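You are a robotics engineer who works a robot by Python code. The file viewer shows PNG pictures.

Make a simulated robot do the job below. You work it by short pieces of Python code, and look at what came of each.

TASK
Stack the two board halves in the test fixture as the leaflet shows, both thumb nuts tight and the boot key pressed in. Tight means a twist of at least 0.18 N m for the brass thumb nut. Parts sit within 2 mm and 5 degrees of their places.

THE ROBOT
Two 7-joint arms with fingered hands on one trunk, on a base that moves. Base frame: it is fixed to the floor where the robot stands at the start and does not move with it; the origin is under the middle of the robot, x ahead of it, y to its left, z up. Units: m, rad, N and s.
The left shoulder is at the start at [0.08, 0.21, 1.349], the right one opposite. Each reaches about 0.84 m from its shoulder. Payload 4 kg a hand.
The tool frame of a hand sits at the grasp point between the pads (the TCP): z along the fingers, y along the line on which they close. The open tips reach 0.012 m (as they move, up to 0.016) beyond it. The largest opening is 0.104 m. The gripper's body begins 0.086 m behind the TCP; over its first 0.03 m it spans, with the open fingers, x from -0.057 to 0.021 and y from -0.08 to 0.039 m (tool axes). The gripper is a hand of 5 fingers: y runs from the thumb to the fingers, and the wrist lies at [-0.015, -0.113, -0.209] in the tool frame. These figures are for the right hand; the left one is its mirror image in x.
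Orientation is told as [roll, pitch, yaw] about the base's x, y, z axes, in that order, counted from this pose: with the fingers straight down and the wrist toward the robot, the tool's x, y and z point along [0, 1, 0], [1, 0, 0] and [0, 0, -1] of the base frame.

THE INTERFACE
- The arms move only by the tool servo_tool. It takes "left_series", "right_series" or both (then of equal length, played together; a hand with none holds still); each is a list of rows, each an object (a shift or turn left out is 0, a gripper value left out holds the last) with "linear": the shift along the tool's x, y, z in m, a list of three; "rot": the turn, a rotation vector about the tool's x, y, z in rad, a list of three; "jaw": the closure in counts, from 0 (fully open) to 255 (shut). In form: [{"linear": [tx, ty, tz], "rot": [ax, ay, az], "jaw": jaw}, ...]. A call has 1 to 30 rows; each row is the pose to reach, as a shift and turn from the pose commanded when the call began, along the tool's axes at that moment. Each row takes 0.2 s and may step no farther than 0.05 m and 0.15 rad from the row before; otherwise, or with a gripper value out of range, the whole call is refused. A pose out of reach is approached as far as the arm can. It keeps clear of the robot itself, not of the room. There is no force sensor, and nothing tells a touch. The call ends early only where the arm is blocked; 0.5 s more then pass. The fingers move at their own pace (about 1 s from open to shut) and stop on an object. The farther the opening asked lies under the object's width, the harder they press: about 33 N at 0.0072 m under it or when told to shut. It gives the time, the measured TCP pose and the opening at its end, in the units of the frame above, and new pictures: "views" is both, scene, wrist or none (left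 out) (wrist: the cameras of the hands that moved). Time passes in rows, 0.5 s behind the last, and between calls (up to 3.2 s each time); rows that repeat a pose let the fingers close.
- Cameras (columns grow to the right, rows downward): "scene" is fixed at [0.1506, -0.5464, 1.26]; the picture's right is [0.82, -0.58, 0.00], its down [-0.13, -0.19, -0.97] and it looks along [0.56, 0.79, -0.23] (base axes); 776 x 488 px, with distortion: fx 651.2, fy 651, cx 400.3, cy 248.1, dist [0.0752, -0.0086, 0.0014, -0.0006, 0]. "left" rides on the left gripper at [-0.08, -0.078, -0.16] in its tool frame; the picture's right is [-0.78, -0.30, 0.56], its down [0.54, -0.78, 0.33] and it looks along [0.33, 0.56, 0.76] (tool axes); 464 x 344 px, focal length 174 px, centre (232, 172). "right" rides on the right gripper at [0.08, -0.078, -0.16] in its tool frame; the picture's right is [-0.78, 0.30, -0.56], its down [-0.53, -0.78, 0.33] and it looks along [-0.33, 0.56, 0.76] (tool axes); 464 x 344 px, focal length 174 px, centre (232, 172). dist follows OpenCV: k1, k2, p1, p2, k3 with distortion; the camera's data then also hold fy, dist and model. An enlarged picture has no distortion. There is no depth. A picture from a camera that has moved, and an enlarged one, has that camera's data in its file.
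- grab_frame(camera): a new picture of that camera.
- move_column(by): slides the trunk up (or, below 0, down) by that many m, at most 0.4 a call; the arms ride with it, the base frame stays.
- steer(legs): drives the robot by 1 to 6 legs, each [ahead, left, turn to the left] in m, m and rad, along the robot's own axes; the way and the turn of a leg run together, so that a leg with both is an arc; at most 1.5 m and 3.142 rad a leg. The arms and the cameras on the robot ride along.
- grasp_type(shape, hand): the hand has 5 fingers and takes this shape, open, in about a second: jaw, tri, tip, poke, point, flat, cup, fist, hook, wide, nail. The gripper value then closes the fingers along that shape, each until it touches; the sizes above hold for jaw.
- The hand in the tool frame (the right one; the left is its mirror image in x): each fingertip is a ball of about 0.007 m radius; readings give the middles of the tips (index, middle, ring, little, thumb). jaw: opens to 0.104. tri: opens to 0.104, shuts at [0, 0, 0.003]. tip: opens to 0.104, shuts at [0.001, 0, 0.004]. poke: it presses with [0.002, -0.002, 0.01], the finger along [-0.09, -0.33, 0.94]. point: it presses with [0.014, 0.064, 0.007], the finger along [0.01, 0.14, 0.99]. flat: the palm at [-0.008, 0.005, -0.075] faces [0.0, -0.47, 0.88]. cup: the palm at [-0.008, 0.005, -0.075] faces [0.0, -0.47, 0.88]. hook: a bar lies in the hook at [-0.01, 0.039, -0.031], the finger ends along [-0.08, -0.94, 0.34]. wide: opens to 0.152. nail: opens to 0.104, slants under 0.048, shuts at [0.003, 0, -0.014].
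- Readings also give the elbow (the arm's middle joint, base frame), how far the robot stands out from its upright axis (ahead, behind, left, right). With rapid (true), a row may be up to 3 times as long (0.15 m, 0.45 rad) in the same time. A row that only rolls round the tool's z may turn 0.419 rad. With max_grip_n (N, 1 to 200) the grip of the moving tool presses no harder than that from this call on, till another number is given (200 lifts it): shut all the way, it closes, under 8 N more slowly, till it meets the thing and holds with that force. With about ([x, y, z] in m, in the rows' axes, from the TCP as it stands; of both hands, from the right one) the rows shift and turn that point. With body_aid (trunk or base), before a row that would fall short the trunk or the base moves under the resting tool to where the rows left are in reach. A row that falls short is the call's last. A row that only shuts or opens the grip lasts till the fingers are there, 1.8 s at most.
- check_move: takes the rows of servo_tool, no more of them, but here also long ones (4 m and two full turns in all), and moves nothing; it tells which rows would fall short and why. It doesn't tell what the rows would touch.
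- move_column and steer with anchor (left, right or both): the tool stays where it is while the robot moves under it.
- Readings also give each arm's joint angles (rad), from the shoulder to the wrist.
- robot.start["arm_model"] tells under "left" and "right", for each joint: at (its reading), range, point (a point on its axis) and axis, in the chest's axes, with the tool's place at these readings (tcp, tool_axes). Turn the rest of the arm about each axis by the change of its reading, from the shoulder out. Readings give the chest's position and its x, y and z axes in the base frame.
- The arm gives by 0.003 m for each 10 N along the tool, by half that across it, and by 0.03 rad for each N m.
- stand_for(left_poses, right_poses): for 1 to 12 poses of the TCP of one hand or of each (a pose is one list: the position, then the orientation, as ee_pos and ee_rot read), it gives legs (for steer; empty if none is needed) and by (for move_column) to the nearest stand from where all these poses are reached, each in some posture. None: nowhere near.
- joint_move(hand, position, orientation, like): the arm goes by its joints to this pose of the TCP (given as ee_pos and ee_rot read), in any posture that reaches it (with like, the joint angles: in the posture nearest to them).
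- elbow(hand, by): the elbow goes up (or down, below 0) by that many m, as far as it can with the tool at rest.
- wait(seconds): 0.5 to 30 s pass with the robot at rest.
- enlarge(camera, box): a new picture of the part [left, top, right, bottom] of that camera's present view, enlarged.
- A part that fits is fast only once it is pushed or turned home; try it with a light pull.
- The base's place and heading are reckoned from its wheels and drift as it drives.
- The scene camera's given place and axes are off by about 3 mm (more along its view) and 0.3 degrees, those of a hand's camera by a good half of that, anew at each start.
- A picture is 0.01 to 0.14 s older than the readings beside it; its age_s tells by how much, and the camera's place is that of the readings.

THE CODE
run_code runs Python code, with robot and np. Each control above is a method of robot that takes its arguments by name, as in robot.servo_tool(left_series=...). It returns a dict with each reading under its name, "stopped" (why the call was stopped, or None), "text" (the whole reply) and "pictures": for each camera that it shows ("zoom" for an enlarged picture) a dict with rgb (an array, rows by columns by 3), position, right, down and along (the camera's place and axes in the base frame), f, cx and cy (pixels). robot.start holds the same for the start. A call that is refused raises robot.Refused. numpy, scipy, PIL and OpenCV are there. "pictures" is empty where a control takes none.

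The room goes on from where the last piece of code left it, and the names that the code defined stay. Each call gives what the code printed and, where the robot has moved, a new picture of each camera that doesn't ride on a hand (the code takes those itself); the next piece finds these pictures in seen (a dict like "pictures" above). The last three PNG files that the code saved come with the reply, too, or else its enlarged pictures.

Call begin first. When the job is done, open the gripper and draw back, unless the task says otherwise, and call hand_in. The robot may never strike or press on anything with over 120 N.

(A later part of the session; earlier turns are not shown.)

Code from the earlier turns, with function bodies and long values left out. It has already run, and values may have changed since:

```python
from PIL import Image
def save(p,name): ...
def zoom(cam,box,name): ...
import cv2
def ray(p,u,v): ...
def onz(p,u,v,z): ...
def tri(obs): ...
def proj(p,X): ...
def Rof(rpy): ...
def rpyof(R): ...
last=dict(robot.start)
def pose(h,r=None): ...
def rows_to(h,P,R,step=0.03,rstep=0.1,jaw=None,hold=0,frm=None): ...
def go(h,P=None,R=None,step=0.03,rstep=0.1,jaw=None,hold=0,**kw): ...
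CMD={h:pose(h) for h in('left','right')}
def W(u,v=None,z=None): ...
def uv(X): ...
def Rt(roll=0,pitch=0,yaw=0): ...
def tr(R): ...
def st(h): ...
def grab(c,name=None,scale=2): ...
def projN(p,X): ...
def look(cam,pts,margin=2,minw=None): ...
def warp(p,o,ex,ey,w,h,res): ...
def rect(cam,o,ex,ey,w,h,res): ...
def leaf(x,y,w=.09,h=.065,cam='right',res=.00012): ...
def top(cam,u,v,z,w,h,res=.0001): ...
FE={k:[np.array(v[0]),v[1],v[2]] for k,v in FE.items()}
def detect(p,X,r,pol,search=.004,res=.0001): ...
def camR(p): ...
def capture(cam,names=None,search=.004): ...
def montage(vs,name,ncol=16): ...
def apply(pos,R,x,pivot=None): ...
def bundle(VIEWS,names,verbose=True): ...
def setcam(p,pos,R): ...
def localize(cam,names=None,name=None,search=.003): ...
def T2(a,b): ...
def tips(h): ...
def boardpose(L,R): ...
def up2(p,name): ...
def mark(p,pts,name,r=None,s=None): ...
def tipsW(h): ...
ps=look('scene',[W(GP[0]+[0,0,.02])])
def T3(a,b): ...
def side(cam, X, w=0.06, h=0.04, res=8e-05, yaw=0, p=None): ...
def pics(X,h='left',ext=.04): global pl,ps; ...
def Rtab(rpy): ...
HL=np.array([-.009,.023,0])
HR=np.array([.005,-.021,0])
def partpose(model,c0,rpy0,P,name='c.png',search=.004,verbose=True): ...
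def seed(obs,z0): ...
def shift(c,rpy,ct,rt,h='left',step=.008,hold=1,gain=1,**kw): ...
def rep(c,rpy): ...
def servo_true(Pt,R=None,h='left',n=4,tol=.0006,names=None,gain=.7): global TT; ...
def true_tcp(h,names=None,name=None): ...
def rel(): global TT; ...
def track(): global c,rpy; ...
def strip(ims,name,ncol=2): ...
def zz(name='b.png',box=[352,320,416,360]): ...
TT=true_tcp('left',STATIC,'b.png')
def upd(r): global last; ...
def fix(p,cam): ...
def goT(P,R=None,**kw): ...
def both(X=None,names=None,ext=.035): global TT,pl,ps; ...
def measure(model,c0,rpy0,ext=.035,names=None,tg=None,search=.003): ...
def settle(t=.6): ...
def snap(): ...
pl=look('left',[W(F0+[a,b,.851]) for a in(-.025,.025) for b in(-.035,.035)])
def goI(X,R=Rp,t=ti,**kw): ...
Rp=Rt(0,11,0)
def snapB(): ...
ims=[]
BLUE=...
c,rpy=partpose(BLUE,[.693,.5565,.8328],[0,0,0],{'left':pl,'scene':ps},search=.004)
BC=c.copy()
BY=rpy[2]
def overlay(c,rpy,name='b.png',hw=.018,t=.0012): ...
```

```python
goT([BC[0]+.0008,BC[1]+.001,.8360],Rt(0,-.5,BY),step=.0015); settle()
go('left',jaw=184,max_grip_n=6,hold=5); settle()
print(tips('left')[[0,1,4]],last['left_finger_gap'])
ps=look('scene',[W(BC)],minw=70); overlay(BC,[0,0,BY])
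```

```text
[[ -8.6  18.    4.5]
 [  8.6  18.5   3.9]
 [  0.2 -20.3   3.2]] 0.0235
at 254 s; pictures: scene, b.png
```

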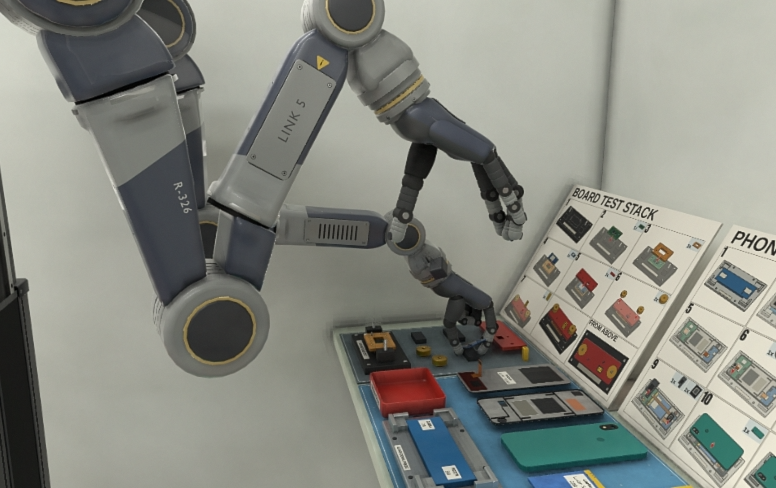

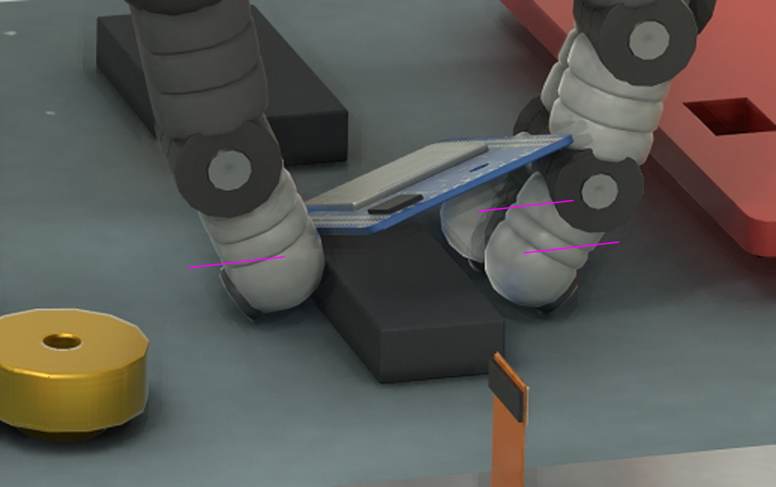

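```python
ims=[]
for j in(182,172,163,153,138):
    go('left',jaw=j,hold=3); ims.append(snapB()); print(j,last['left_finger_gap'])
strip(ims,'c.png',3)
```

```text
182 0.0274
172 0.0334
163 0.0371
153 0.0419
138 0.0474
at 261 s; pictures: scene, c.png
```

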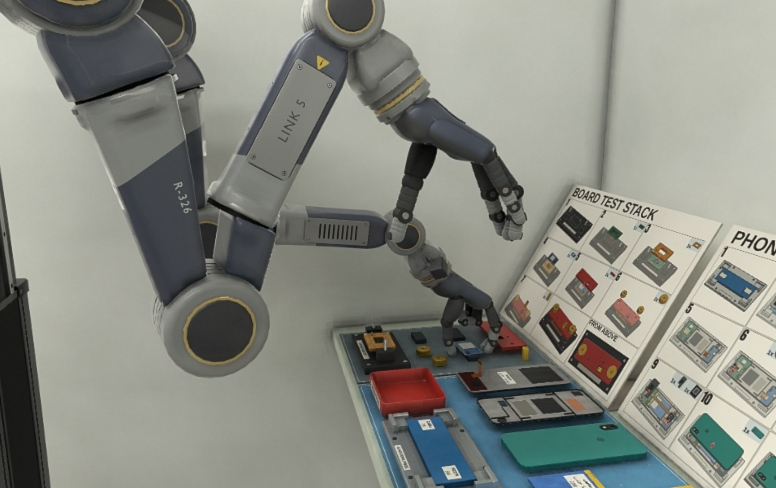

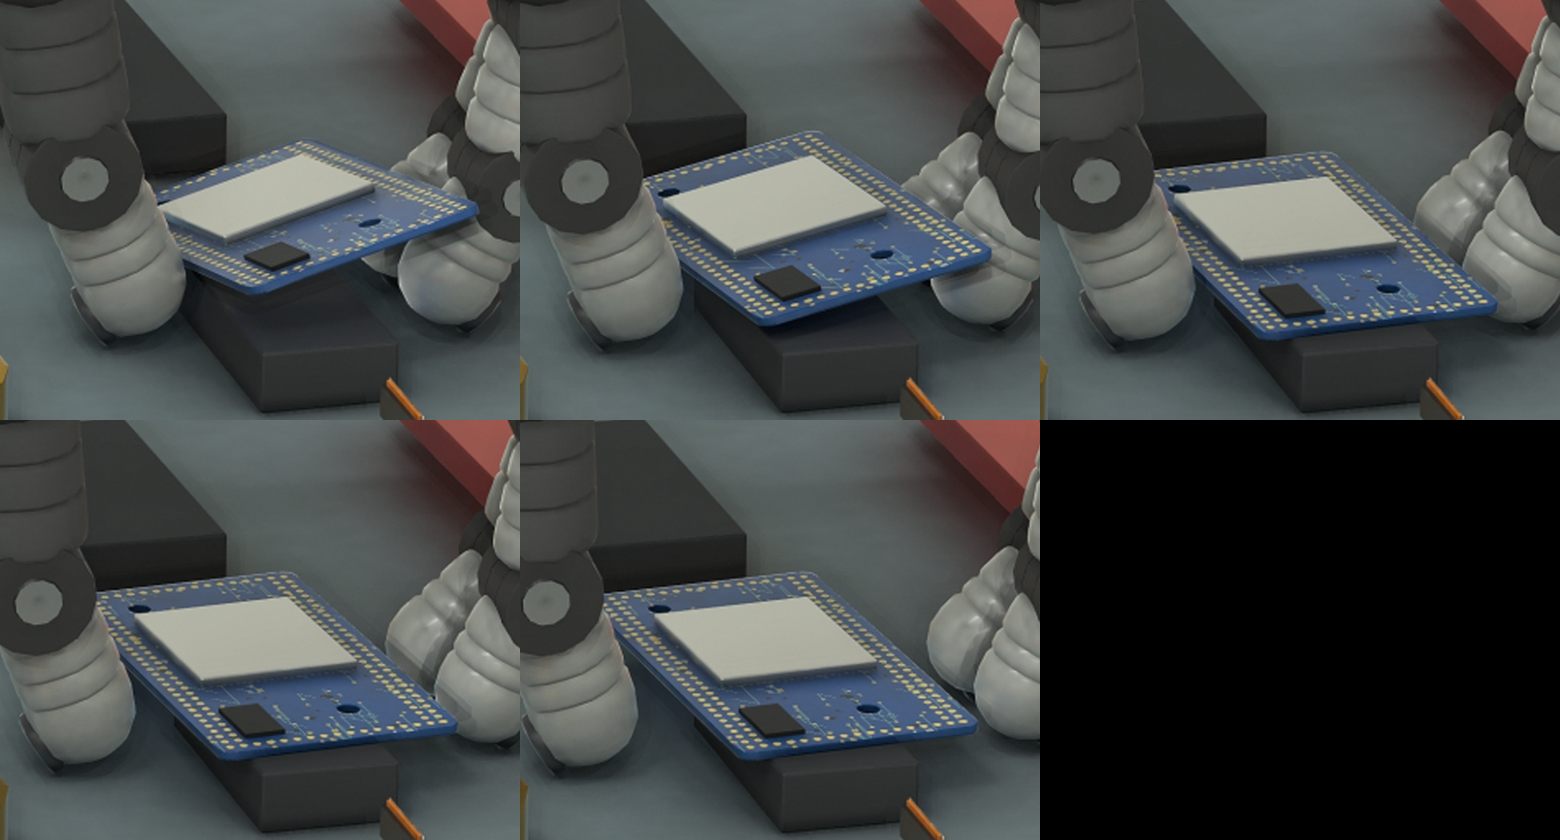

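```python
go('left',jaw=125,hold=3)
goT([.690,.59,.90],Rt(0,0,0),step=.01) if False else None
go('left',CMD['left'][0]+[0,0,.05],step=.008)
goT([.69,.61,.91],Rt(0,0,0),step=.02); settle()
both([.692,.558,.83],['sFL','sFR','nA','nB','rR','rsR','rsL','rL'])
c,rpy=partpose(dict(main=BLUE['main']),[.6925,.561,.8328],[0,0,6],{'left':pl,'scene':ps},search=.005)
c,rpy=partpose(BLUE,c,rpy,{'left':pl,'scene':ps},search=.002)
upd(robot.grasp_type(shape='nail',hand='left')); go('left',jaw=145,hold=5); settle(); print(tips('left'),last['left_finger_gap'])
save(look('scene',[W(.69,.61,.93)],minw=64),'c.png')
```

```text
left loc n 4 shift uvz mm [1.29 0.22 0.52] rot mrad [-0.  -1.4 -0.2] med err 0.02 {}
tcp true [690.72 610.58 909.92] [-0.17 -0.03 -0.12] cmd [689.1 611.2 909.4] gap 0.0526
part c [693.03 564.33 832.83] rpy [-0.06 -0.01  4.01] res [('Ll', 0.02), ('Ls', 0.02), ('Rl', 0.03), ('Rs', 0.03)]
part c [693.06 564.38 832.8 ] rpy [-0.11  0.05  3.98] res [('Ll', 0.07), ('Ls', 0.02), ('Rl', 0.03), ('Rs', 0.03), ('pl', 0.04), ('pl', 0.04), ('pl', 0.02), ('pl', 0.03), ('pl', 0.02), ('pl', 0.03), ('pl', 0.08)]
[[ -0.6  28.5 -14.2]
 [  9.1  -3.9 -47.5]
 [ 25.   -6.8 -55.4]
 [ 36.5  -7.8 -62.1]
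 [ -0.7 -30.2 -15.4]] 0.045
at 270 s; pictures: scene, a.png, b.png, c.png
```

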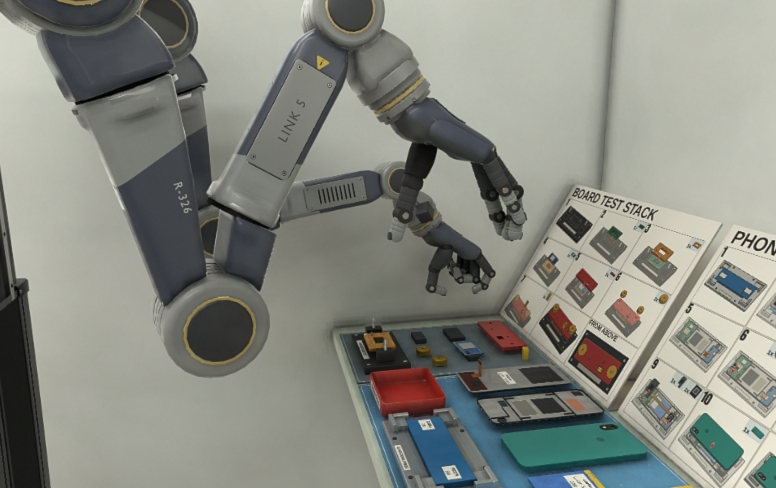

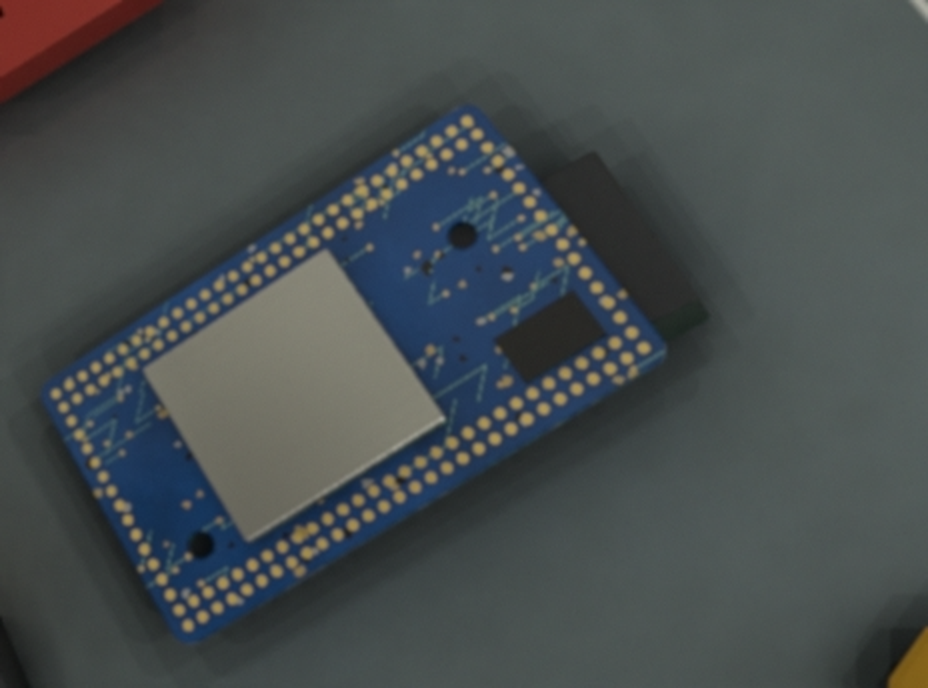

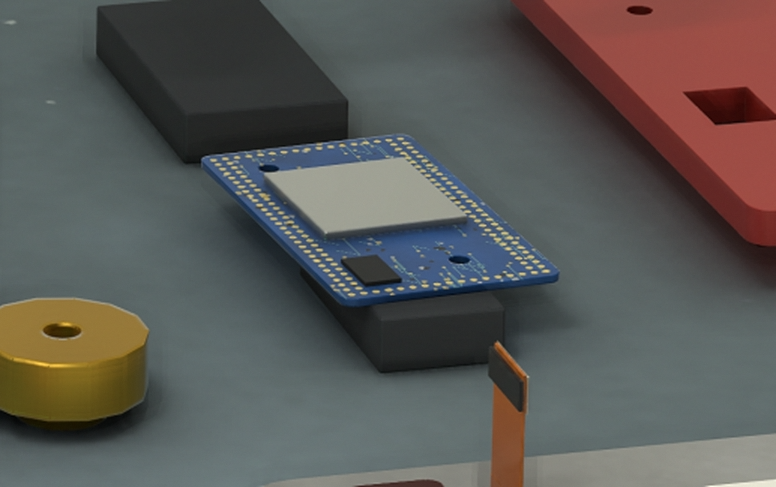

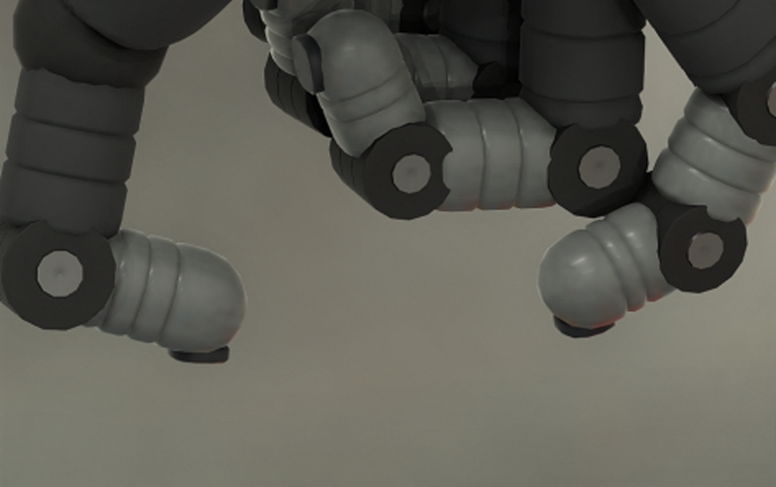

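```python
BC=c.copy();BC[2]=.8328;BY=rpy[2]
goT([BC[0]+.0005,BC[1]-.001,.86],Rt(0,0,BY),step=.015)
goT([BC[0]+.0005,BC[1]-.001,.835],step=.006)
goT([BC[0]+.0005,BC[1]-.001,.8265],step=.002); settle()
print(tips('left')[[0,4]])
both(BC,['sFL','sFR','nA','nB','rR','rsR','rsL','rL'])
def overlay(c,rpy,name='b.png',hw=.018,zs=(0,-.0012),vs=(-.003,)):
    im=ps['rgb'].copy()
    for s in(-1,1):
        for vv in vs:
            for z in zs:
                a=projN(ps,W(c+Rtab(rpy)@[s*hw,vv,z]));b=projN(ps,W(c+Rtab(rpy)@[s*(hw+.016),vv,z]))
                cv2.line(im,tuple((a*16-8).astype(int)),tuple((b*16-8).astype(int)),(255,0,255),1,cv2.LINE_AA,4)
    Image.fromarray(im).save(name)
overlay(BC,[0,0,BY])
```

```text
[[ -0.6  28.5 -14.2]
 [ -0.7 -30.2 -15.4]]
left loc n 3 shift uvz mm [0.8  0.72 0.41] rot mrad [-0.1  0.5 -1.4] med err 0.01 {'nB': 1.24}
tcp true [693.4  562.89 826.39] [-0.05 -0.01  4.05] cmd [692.66 564.58 825.9 ] gap 0.0449
at 275 s; pictures: scene, a.png, b.png
```

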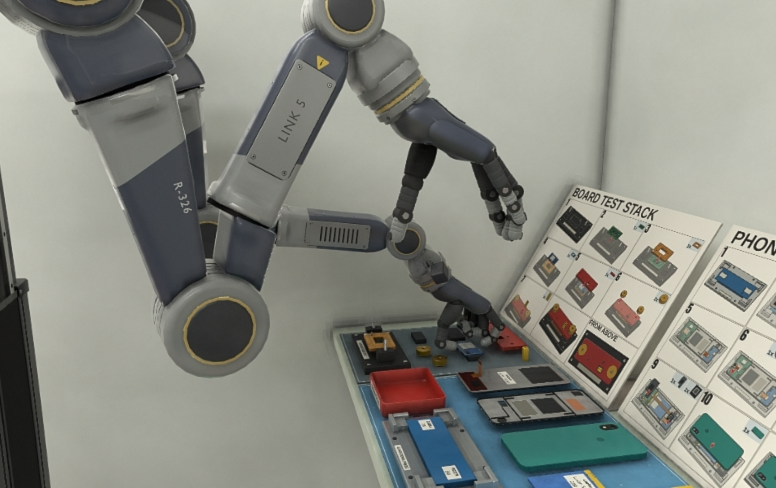

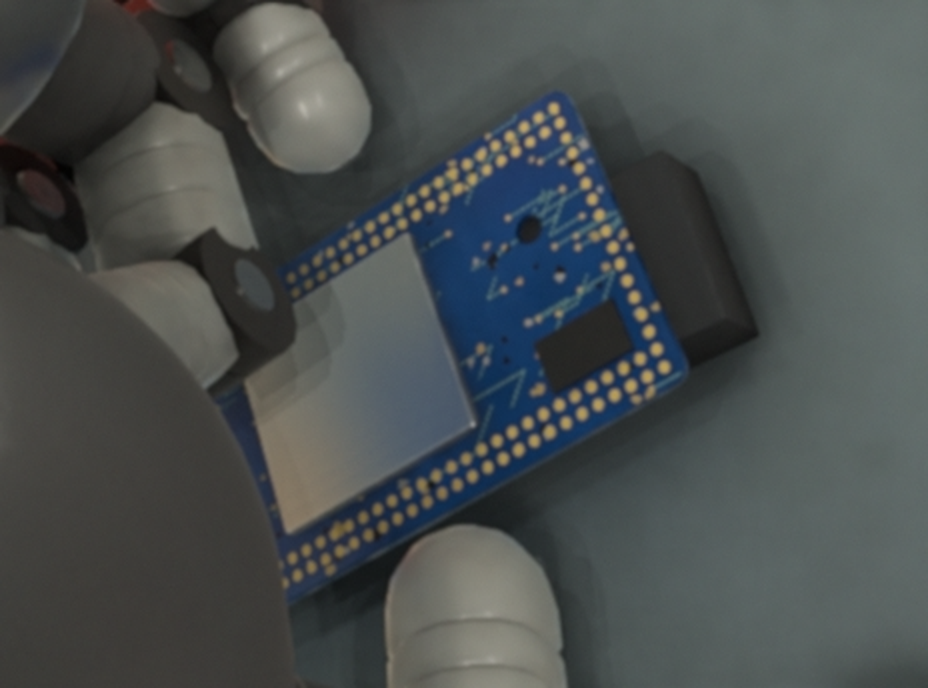

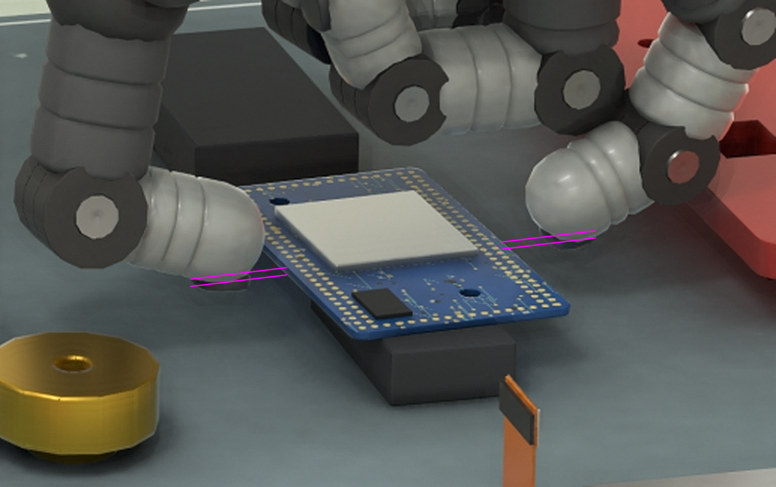

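```python
goT([BC[0]+.0005,BC[1]-.001,.8247],step=.001); settle()
ps=look('scene',[W(BC)],minw=64); overlay(BC,[0,0,BY],'c.png')
go('left',jaw=255,max_grip_n=5); settle()
print(tips('left')[[0,4]],last['left_finger_gap'])
ps=look('scene',[W(BC)],minw=64); save(ps,'b.png'); pl=look('left',[W(BC+[a,b,0]) for a in(-.025,.025) for b in(-.035,.025)]); up2(pl,'a.png')
```

```text
[[ -2.9  20.6 -12.9]
 [ -2.4 -24.2 -13.7]] 0.0291
at 278 s; pictures: scene, c.png, b.png, a.png
```

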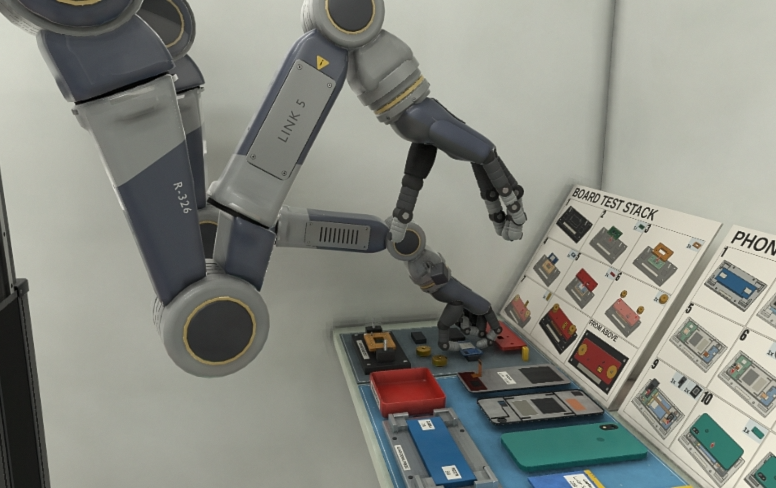

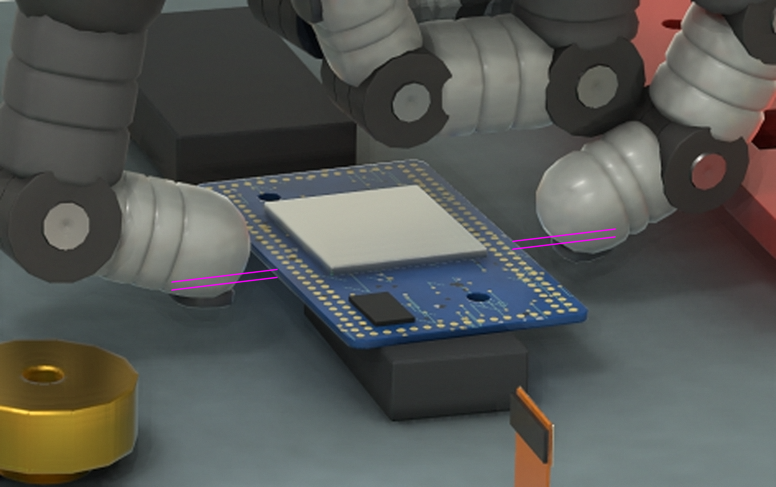

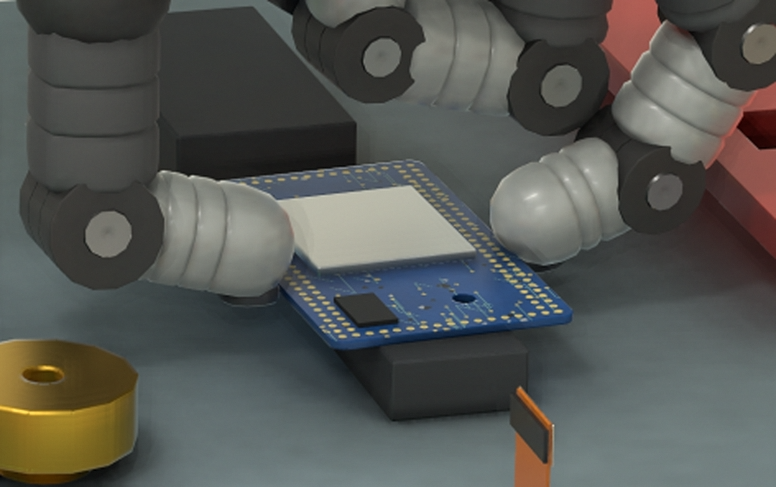

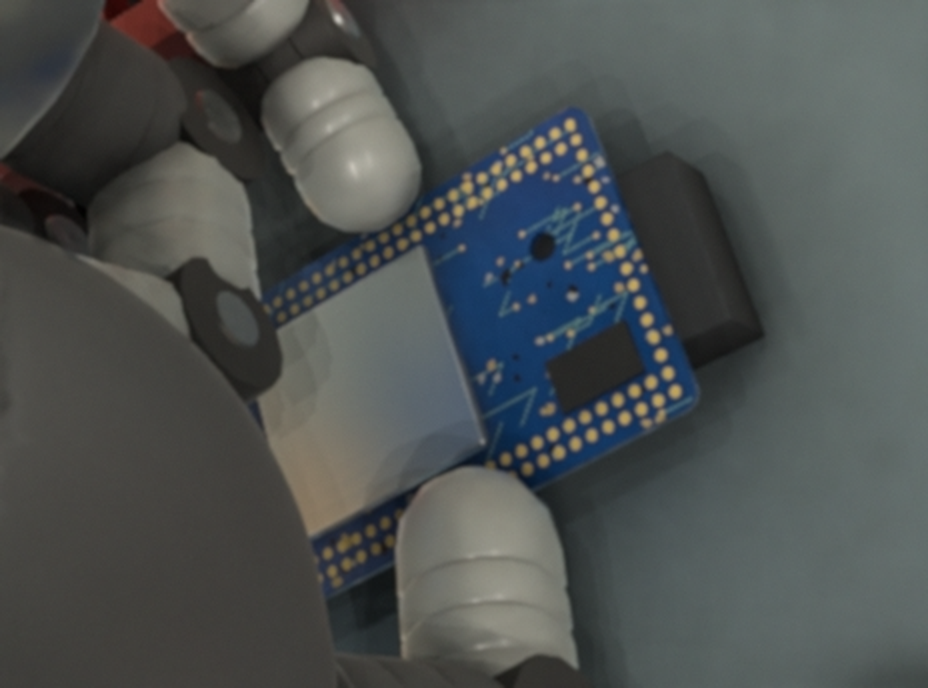

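```python
ims=[]
def snapB(): return zz(None,[436,326,500,366])['rgb'][60:420,130:650]
ims.append(snapB())
for dz in(.0015,.0015,.003):
    go('left',CMD['left'][0]+[0,0,dz],step=.0007); settle(); ims.append(snapB()); print(tips('left')[[0,4]].tolist(),last['left_finger_gap'])
strip(ims,'c.png')
```

```text
[[-2.9, 20.6, -12.9], [-2.4, -24.2, -13.700000000000001]] 0.0285
[[-2.9, 20.6, -12.9], [-2.4, -24.2, -13.700000000000001]] 0.0289
[[-3.9, 3.4, -14.6], [-1.9, -10.4, -14.9]] 0.0002
at 283 s; pictures: scene, c.png
```

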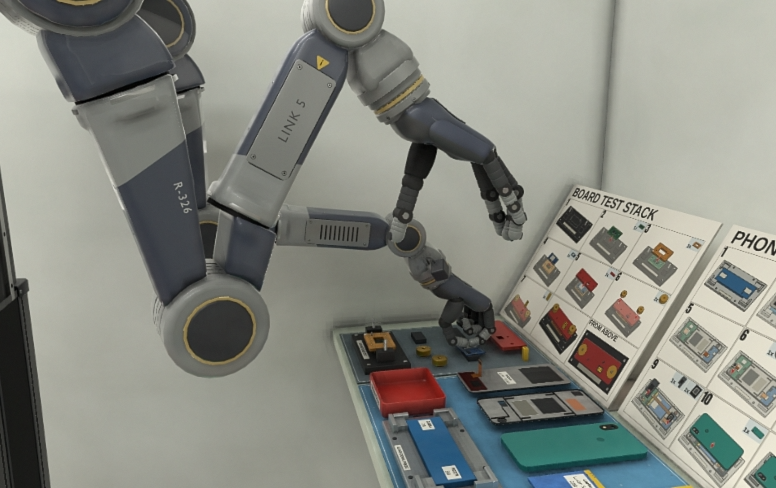

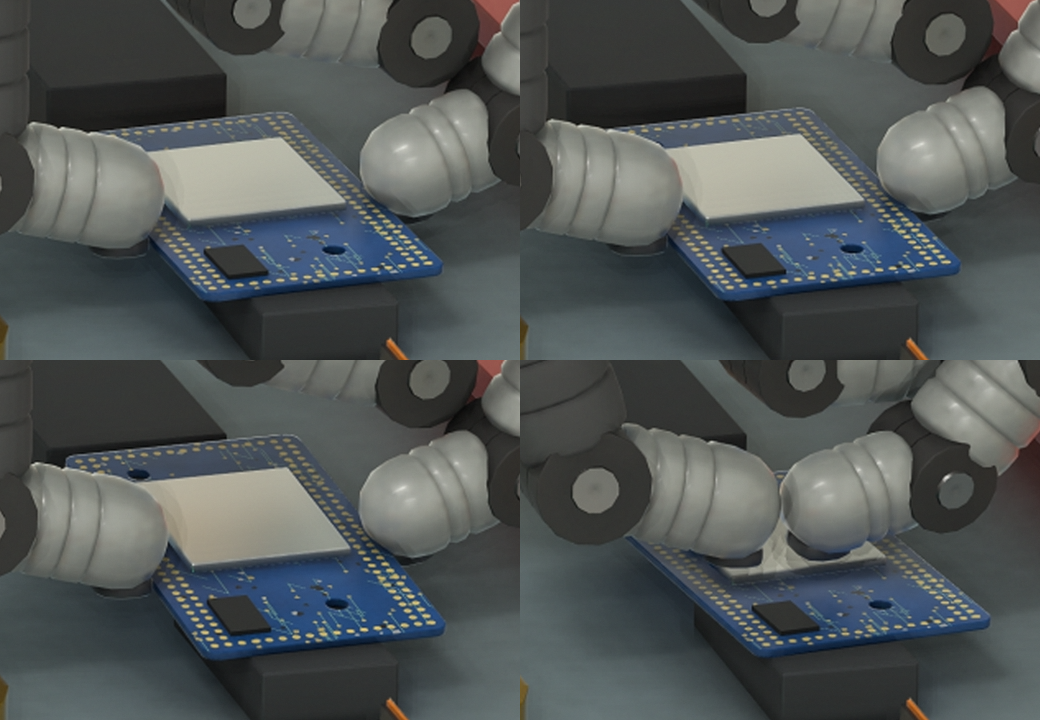

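```python
go('left',CMD['left'][0]+[0,0,.01],step=.002); go('left',CMD['left'][0]+[0,0,.04],step=.01)
goT([.69,.61,.91],Rt(0,0,0),step=.02); upd(robot.grasp_type(shape='tri',hand='left')); go('left',jaw=132,hold=4); settle()
both([.692,.558,.83],['sFL','sFR','nA','nB','rR','rsR','rsL','rL'])
c,rpy=partpose(dict(main=BLUE['main']),[.695,.563,.8328],[0,0,5],{'left':pl,'scene':ps},search=.005)
c,rpy=partpose(BLUE,c,rpy,{'left':pl,'scene':ps},search=.002)
```

```text
left loc n 4 shift uvz mm [ 0.97  0.29 -0.62] rot mrad [-0.7 -0.6  0.7] med err 0.03 {}
tcp true [689.81 610.06 909.06] [-0.01 -0.05 -0.09] cmd [689.1 611.2 909.4] gap 0.0505
part c [694.57 565.15 832.81] rpy [-0.08 -0.01  5.66] res [('Ll', 0.06), ('Ls', 0.02), ('Rl', 0.06), ('Rs', 0.01)]
part c [694.59 565.21 832.77] rpy [-0.13  0.18  5.65] res [('Ll', 0.11), ('Ls', 0.03), ('Rl', 0.03), ('Rs', 0.02), ('pl', 0.08), ('pl', 0.02), ('pl', 0.0), ('pl', 0.05), ('pl', 0.0), ('pl', 0.03), ('pl', 0.09)]
at 291 s; pictures: scene, a.png, b.png, c.png
```

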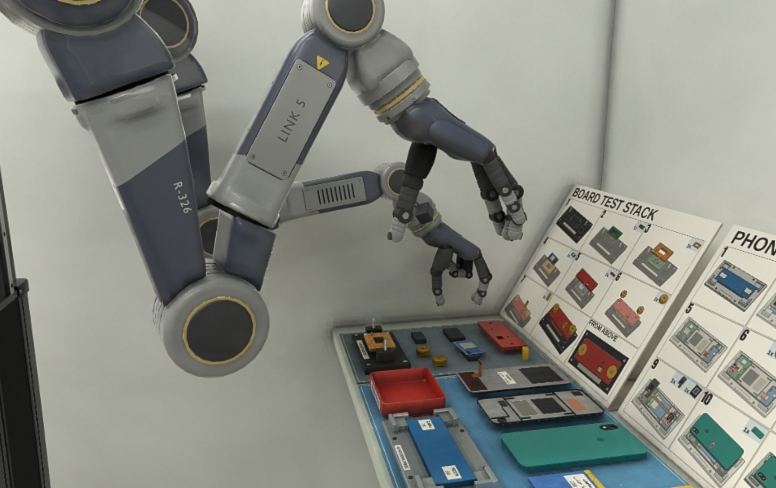

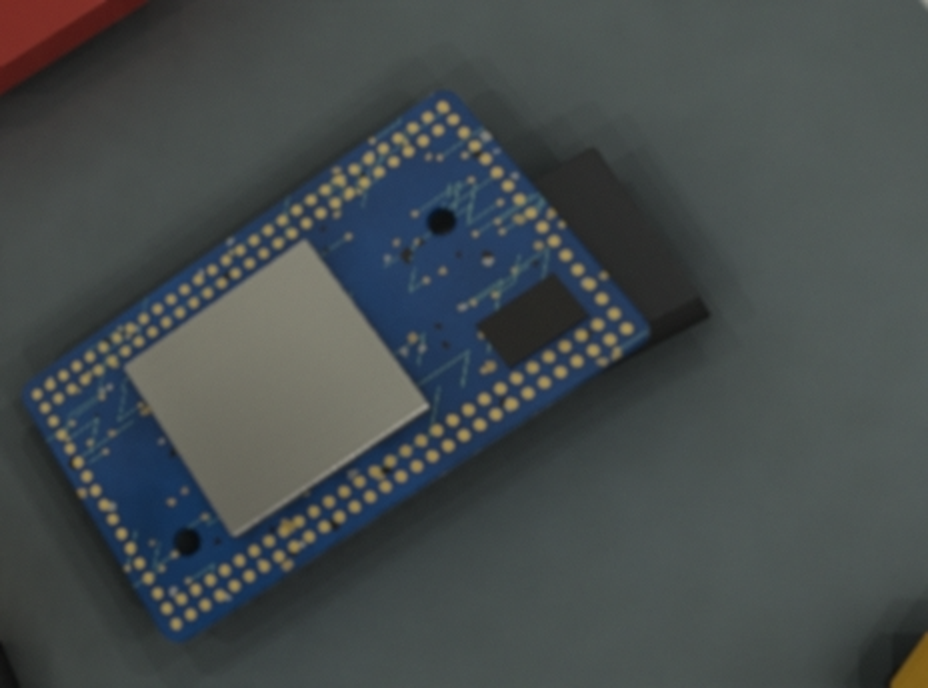

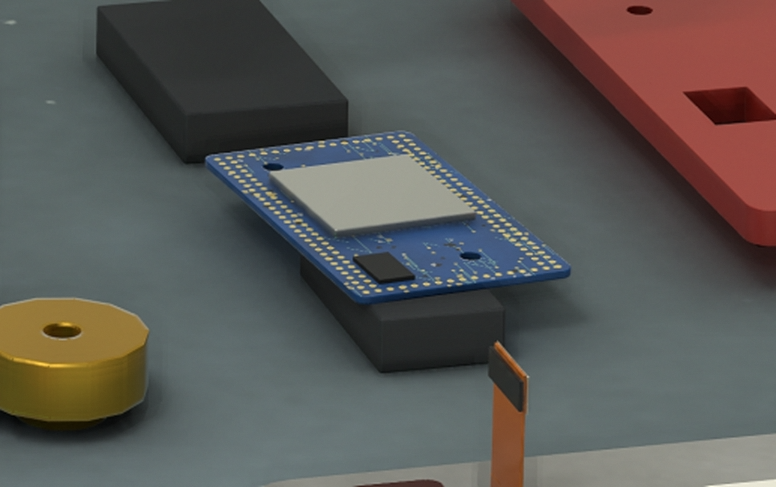

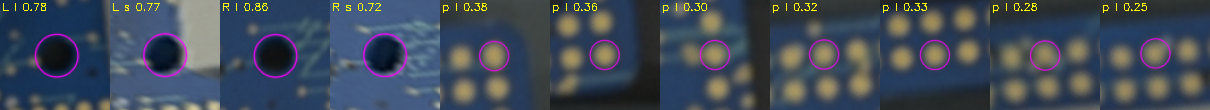

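```python
upd(robot.grasp_type(shape='tip',hand='left')); go('left',jaw=236,hold=6); settle(); print(tips('left')[[0,4]],last['left_finger_gap'])
goT([.6925,.609,.86],Rt(0,-1,0),step=.012)
goT([.6925,.609,.8365],step=.004); settle()
both([.692,.58,.83],['sFL','sFR','nA','nB','rR','rsR','rsL','rL'])
```

```text
[[ -1.   11.1   3.7]
 [ -0.1 -11.9   3.2]] 0.0088
left loc n 4 shift uvz mm [0.43 0.14 0.11] rot mrad [ 0.4 -0.5 -1.3] med err 0.03 {'nA': 0.95}
tcp true [693.1  608.54 836.69] [-0.34 -0.96 -0.07] cmd [691.6 610.2 835.9] gap 0.0088
at 299 s; pictures: scene, a.png, b.png
```

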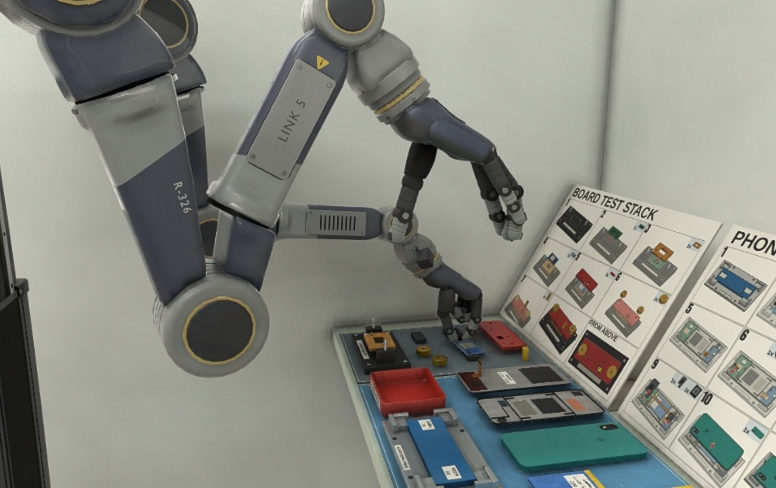

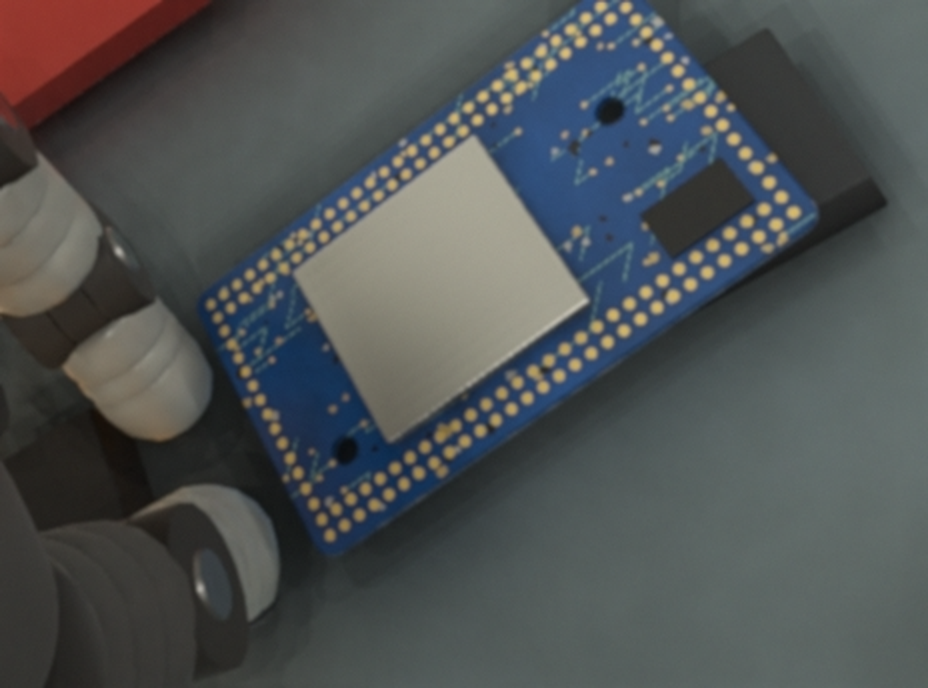

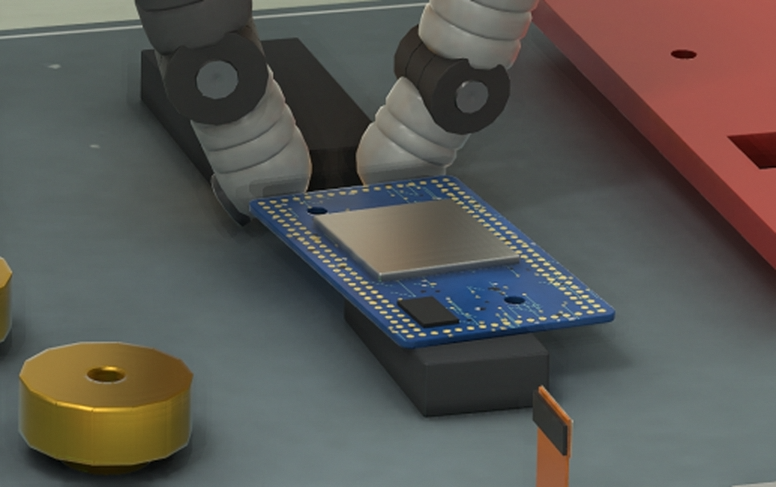

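```python
goT([.6925,.609,.836],step=.001)
goT([.6925,.598,.836],step=.001); i1=snapB()
goT([.691,.589,.836],step=.001); settle(); i2=snapB()
goT([.691,.594,.836],step=.002); goT([.691,.60,.88],step=.01)
goT([.69,.61,.91],Rt(0,0,0),step=.02); upd(robot.grasp_type(shape='tri',hand='left')); go('left',jaw=132,hold=4); settle()
both([.692,.553,.83],['sFL','sFR','nA','nB','rR','rsR','rsL','rL'])
strip([i1,i2],'b.png')
c,rpy=partpose(dict(main=BLUE['main']),[.693,.5505,.8328],[0,0,1],{'left':pl,'scene':ps},search=.005)
c,rpy=partpose(BLUE,c,rpy,{'left':pl,'scene':ps},search=.002)
```

```text
left loc n 4 shift uvz mm [0.7  0.24 0.52] rot mrad [-0.4 -1.4  0.6] med err 0.01 {}
tcp true [690.68 610.44 909.54] [-0.25 -0.18 -0.09] cmd [689.1 611.2 909.4] gap 0.049
part c [692.61 548.25 832.86] rpy [-0.08 -0.01  0.49] res [('Ll', 0.03), ('Ls', 0.02), ('Rl', 0.03), ('Rs', 0.04)]
part c [692.64 548.31 832.82] rpy [-0.13  0.11  0.49] res [('Ll', 0.09), ('Ls', 0.02), ('Rl', 0.04), ('Rs', 0.04), ('pl', 0.04), ('pl', 0.04), ('pl', 0.03), ('pl', 0.04), ('pl', 0.02), ('pl', 0.04), ('pl', 0.07)]
at 312 s; pictures: scene, a.png, b.png, c.png
```

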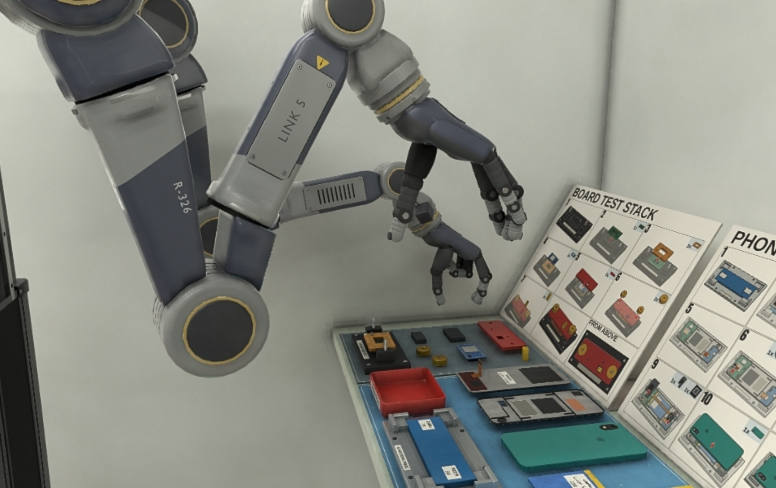

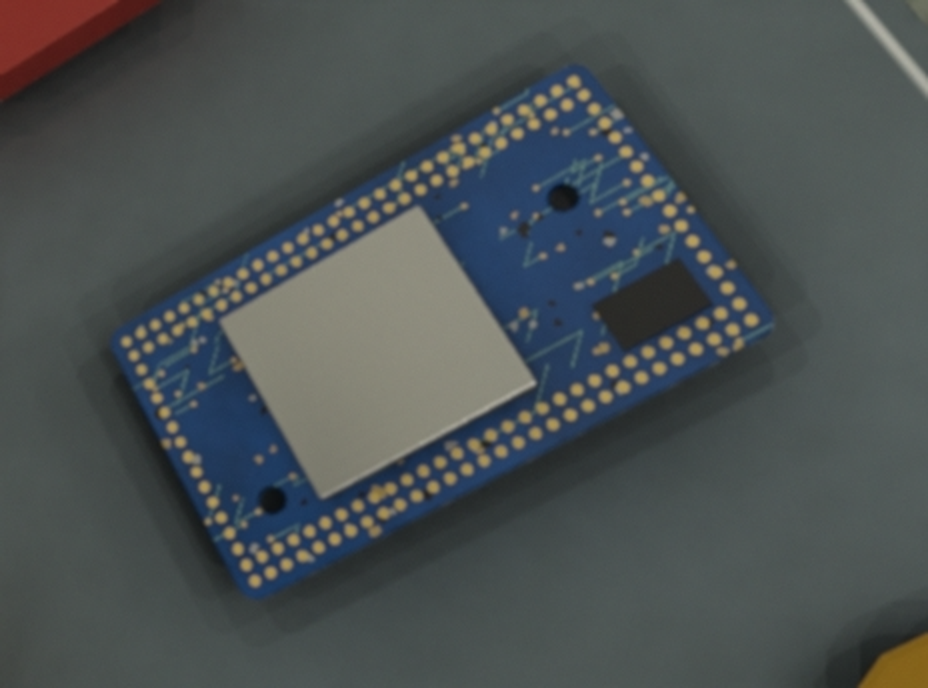

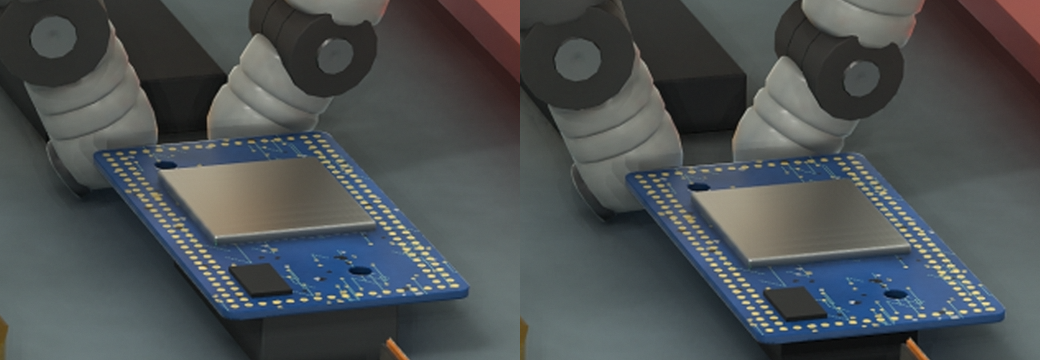

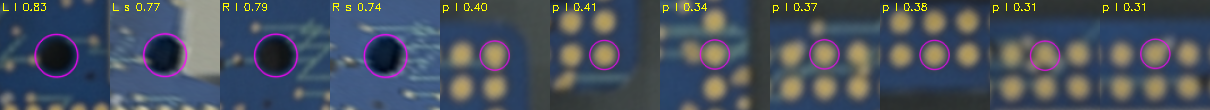

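```python
BC=c.copy();BC[2]=.8328;BY=rpy[2]
FE['bR'][0]=BC+Rtab([0,0,BY])@HR
goT([BC[0]+.0008,BC[1]+.001,.87],Rt(0,-.7,BY),step=.015)
goT([BC[0]+.0008,BC[1]+.001,.842],step=.007)
go('left',jaw=150,hold=2)
goT([BC[0]+.0008,BC[1]+.001,.8362],step=.0015); settle()
def tipsrel(names=['sFL','sFR','nA','rR','rsR','rsL','rL','bR']):
    both(BC,names)
    tw=TT[0]+np.array(last['left_fingertips'])@TT[1].T
    print('tips rel. mid-plane (index, middle, thumb)',[(Rtab([0,0,BY]).T@(uv(x)-BC+[0,0,.0006])*1000).round(1) for x in tw[[0,1,4]]])
    im=ps['rgb'].copy()
    for s,vv in((-1,-.001),(1,-.009),(1,.009)):
        a=projN(ps,W(BC+Rtab([0,0,BY])@[s*.018,vv,-.0006]));b=projN(ps,W(BC+Rtab([0,0,BY])@[s*.034,vv,-.0006]))
        cv2.line(im,tuple((a*16-8).astype(int)),tuple((b*16-8).astype(int)),(255,0,255),1,cv2.LINE_AA,4)
    Image.fromarray(im).save('b.png')
tipsrel()
```

```text
left loc n 2 shift uvz mm [-0.64  0.05  0.23] rot mrad [ 0.   0.1 -0.1] med err 0.01 {}
tcp true [693.62 548.65 836.87] [-0.16 -0.63  0.41] cmd [692.54 550.51 835.6 ] gap 0.0436
tips rel. mid-plane (index, middle, thumb) [array([28.9, -8.5,  1.1]), array([29.7,  9. ,  1.3]), array([-28.3,   0.1,   1.1])]
at 317 s; pictures: scene, a.png, b.png
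```

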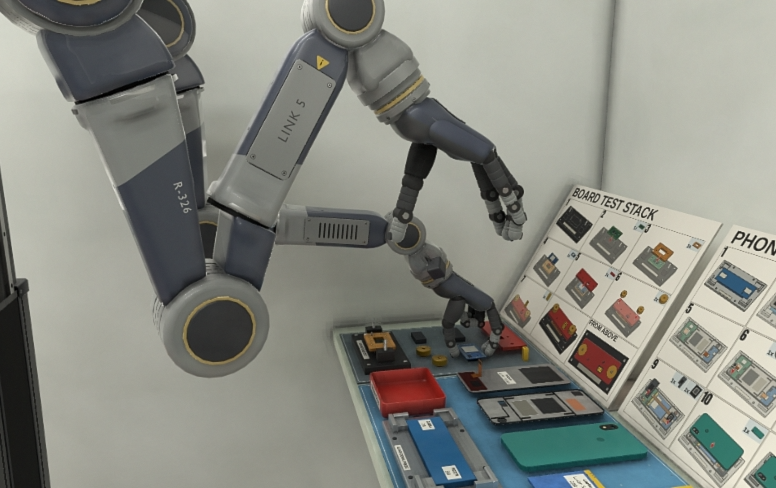

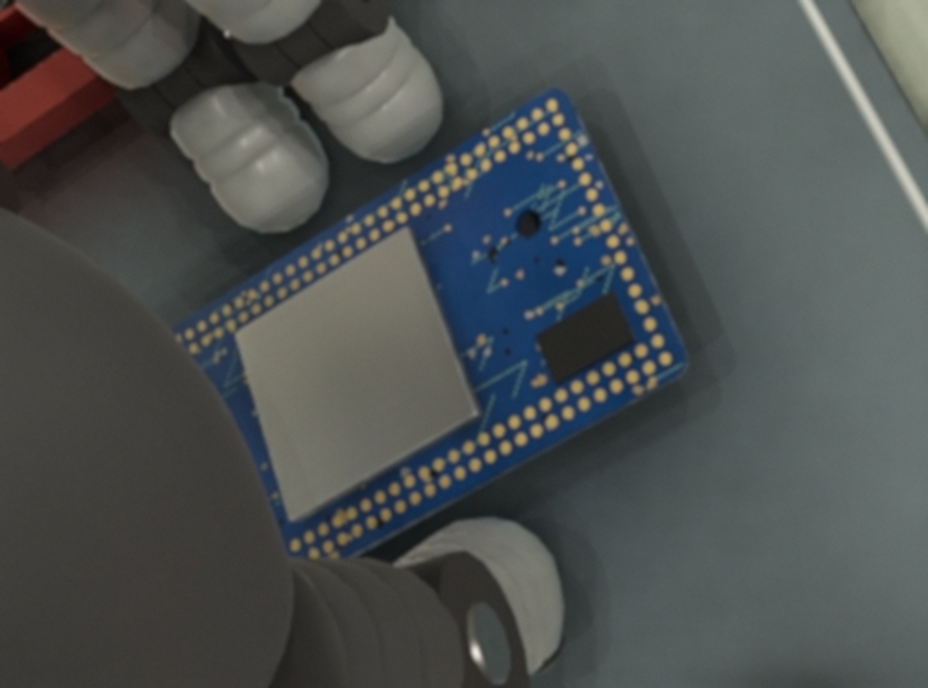

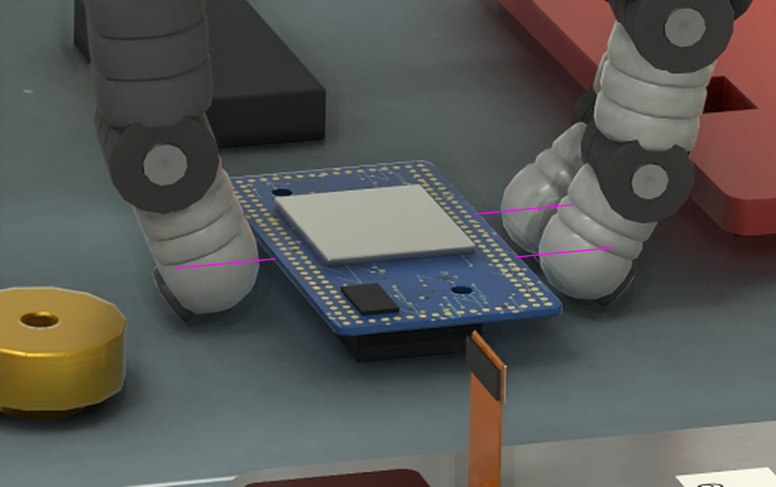

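```python
goT([BC[0]+.0004,BC[1]+.0015,.8358],Rt(0,-.9,BY),step=.0015); settle()
go('left',jaw=255,max_grip_n=6); settle()
tipsrel()
```

```text
left loc n 2 shift uvz mm [ 0.54 -0.03  0.35] rot mrad [-0.6 -1.3  2.6] med err 0.67 {'bR': 1.27}
tcp true [692.6  549.1  836.68] [-0.12 -0.98  0.57] cmd [692.14 551.01 835.2 ] gap 0.0327
tips rel. mid-plane (index, middle, thumb) [array([21.9, -8.4,  0.3]), array([22.2, 10.1,  0.1]), array([-24.5,   0.7,   1.2])]
at 321 s; pictures: scene, a.png, b.png
```

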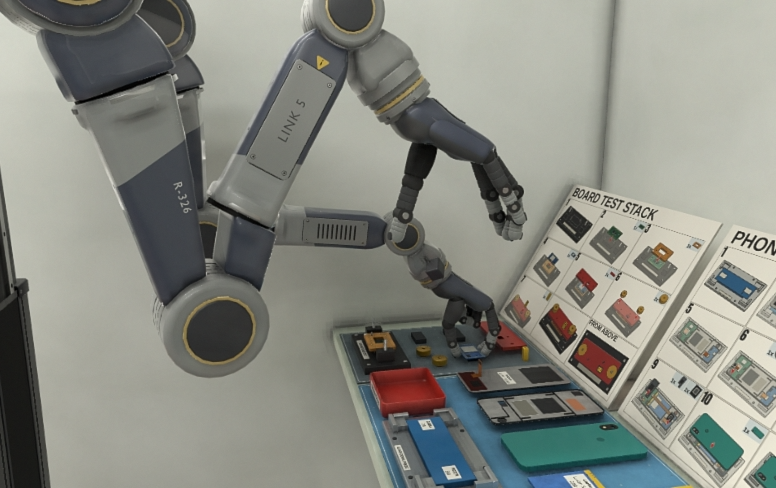

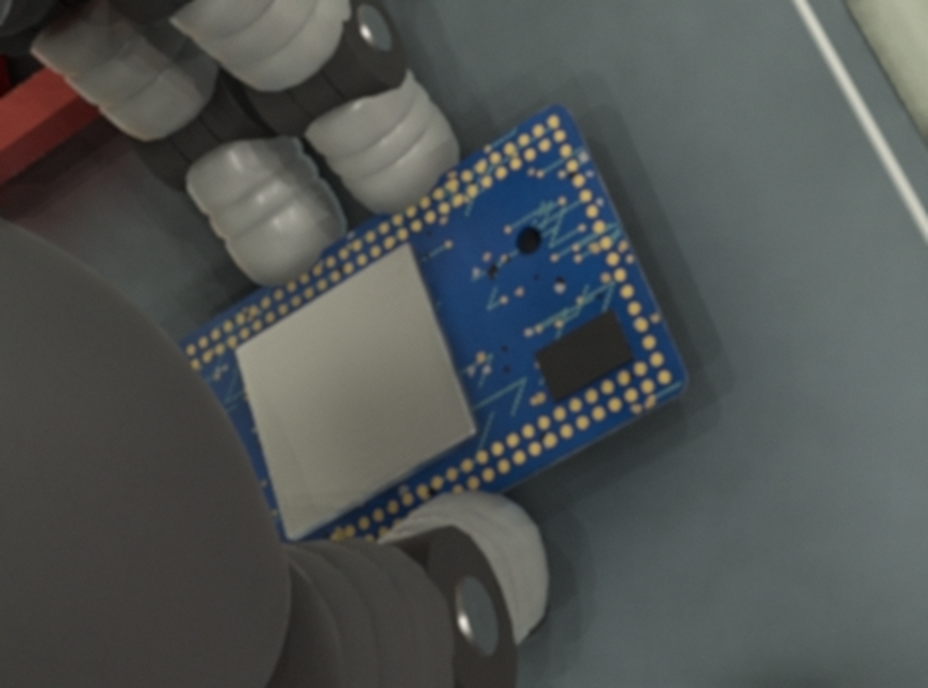

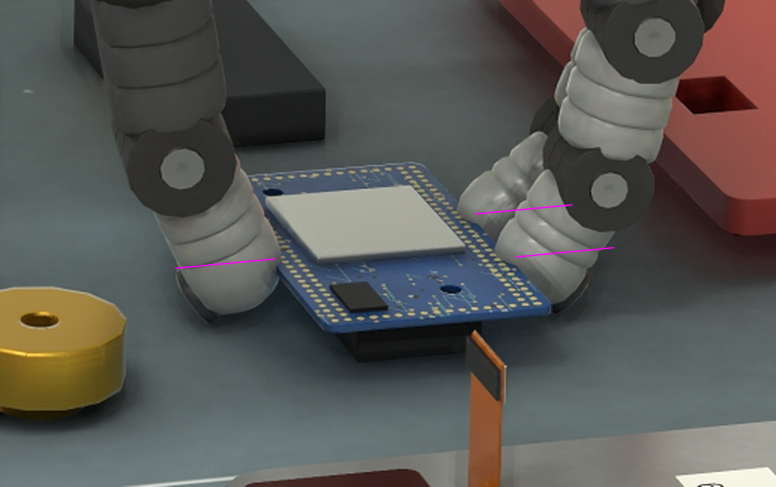

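```python
def snapB(): return zz(None,[438,330,502,370])['rgb'][40:400,130:650]
ims=[]
for dz in(.002,.002,0,0):
    if dz: go('left',CMD['left'][0]+[0,0,dz],step=.0007)
    settle(.8); ims.append(snapB()); print(tips('left')[[0,1,4]].round(1).tolist(),last['left_finger_gap'])
strip(ims,'c.png')
```

```text
[[-9.2, 21.8, 4.6], [9.3, 22.2, 4.7], [0.0, -24.5, 2.9]] 0.0327
[[-9.2, 21.8, 4.6], [9.3, 22.2, 4.7], [0.0, -24.5, 2.9]] 0.0327
[[-9.2, 21.8, 4.6], [9.3, 22.2, 4.7], [0.0, -24.5, 2.9]] 0.0327
[[-9.2, 21.8, 4.6], [9.3, 22.2, 4.7], [0.0, -24.5, 2.9]] 0.0327
at 325 s; pictures: scene, c.png
```

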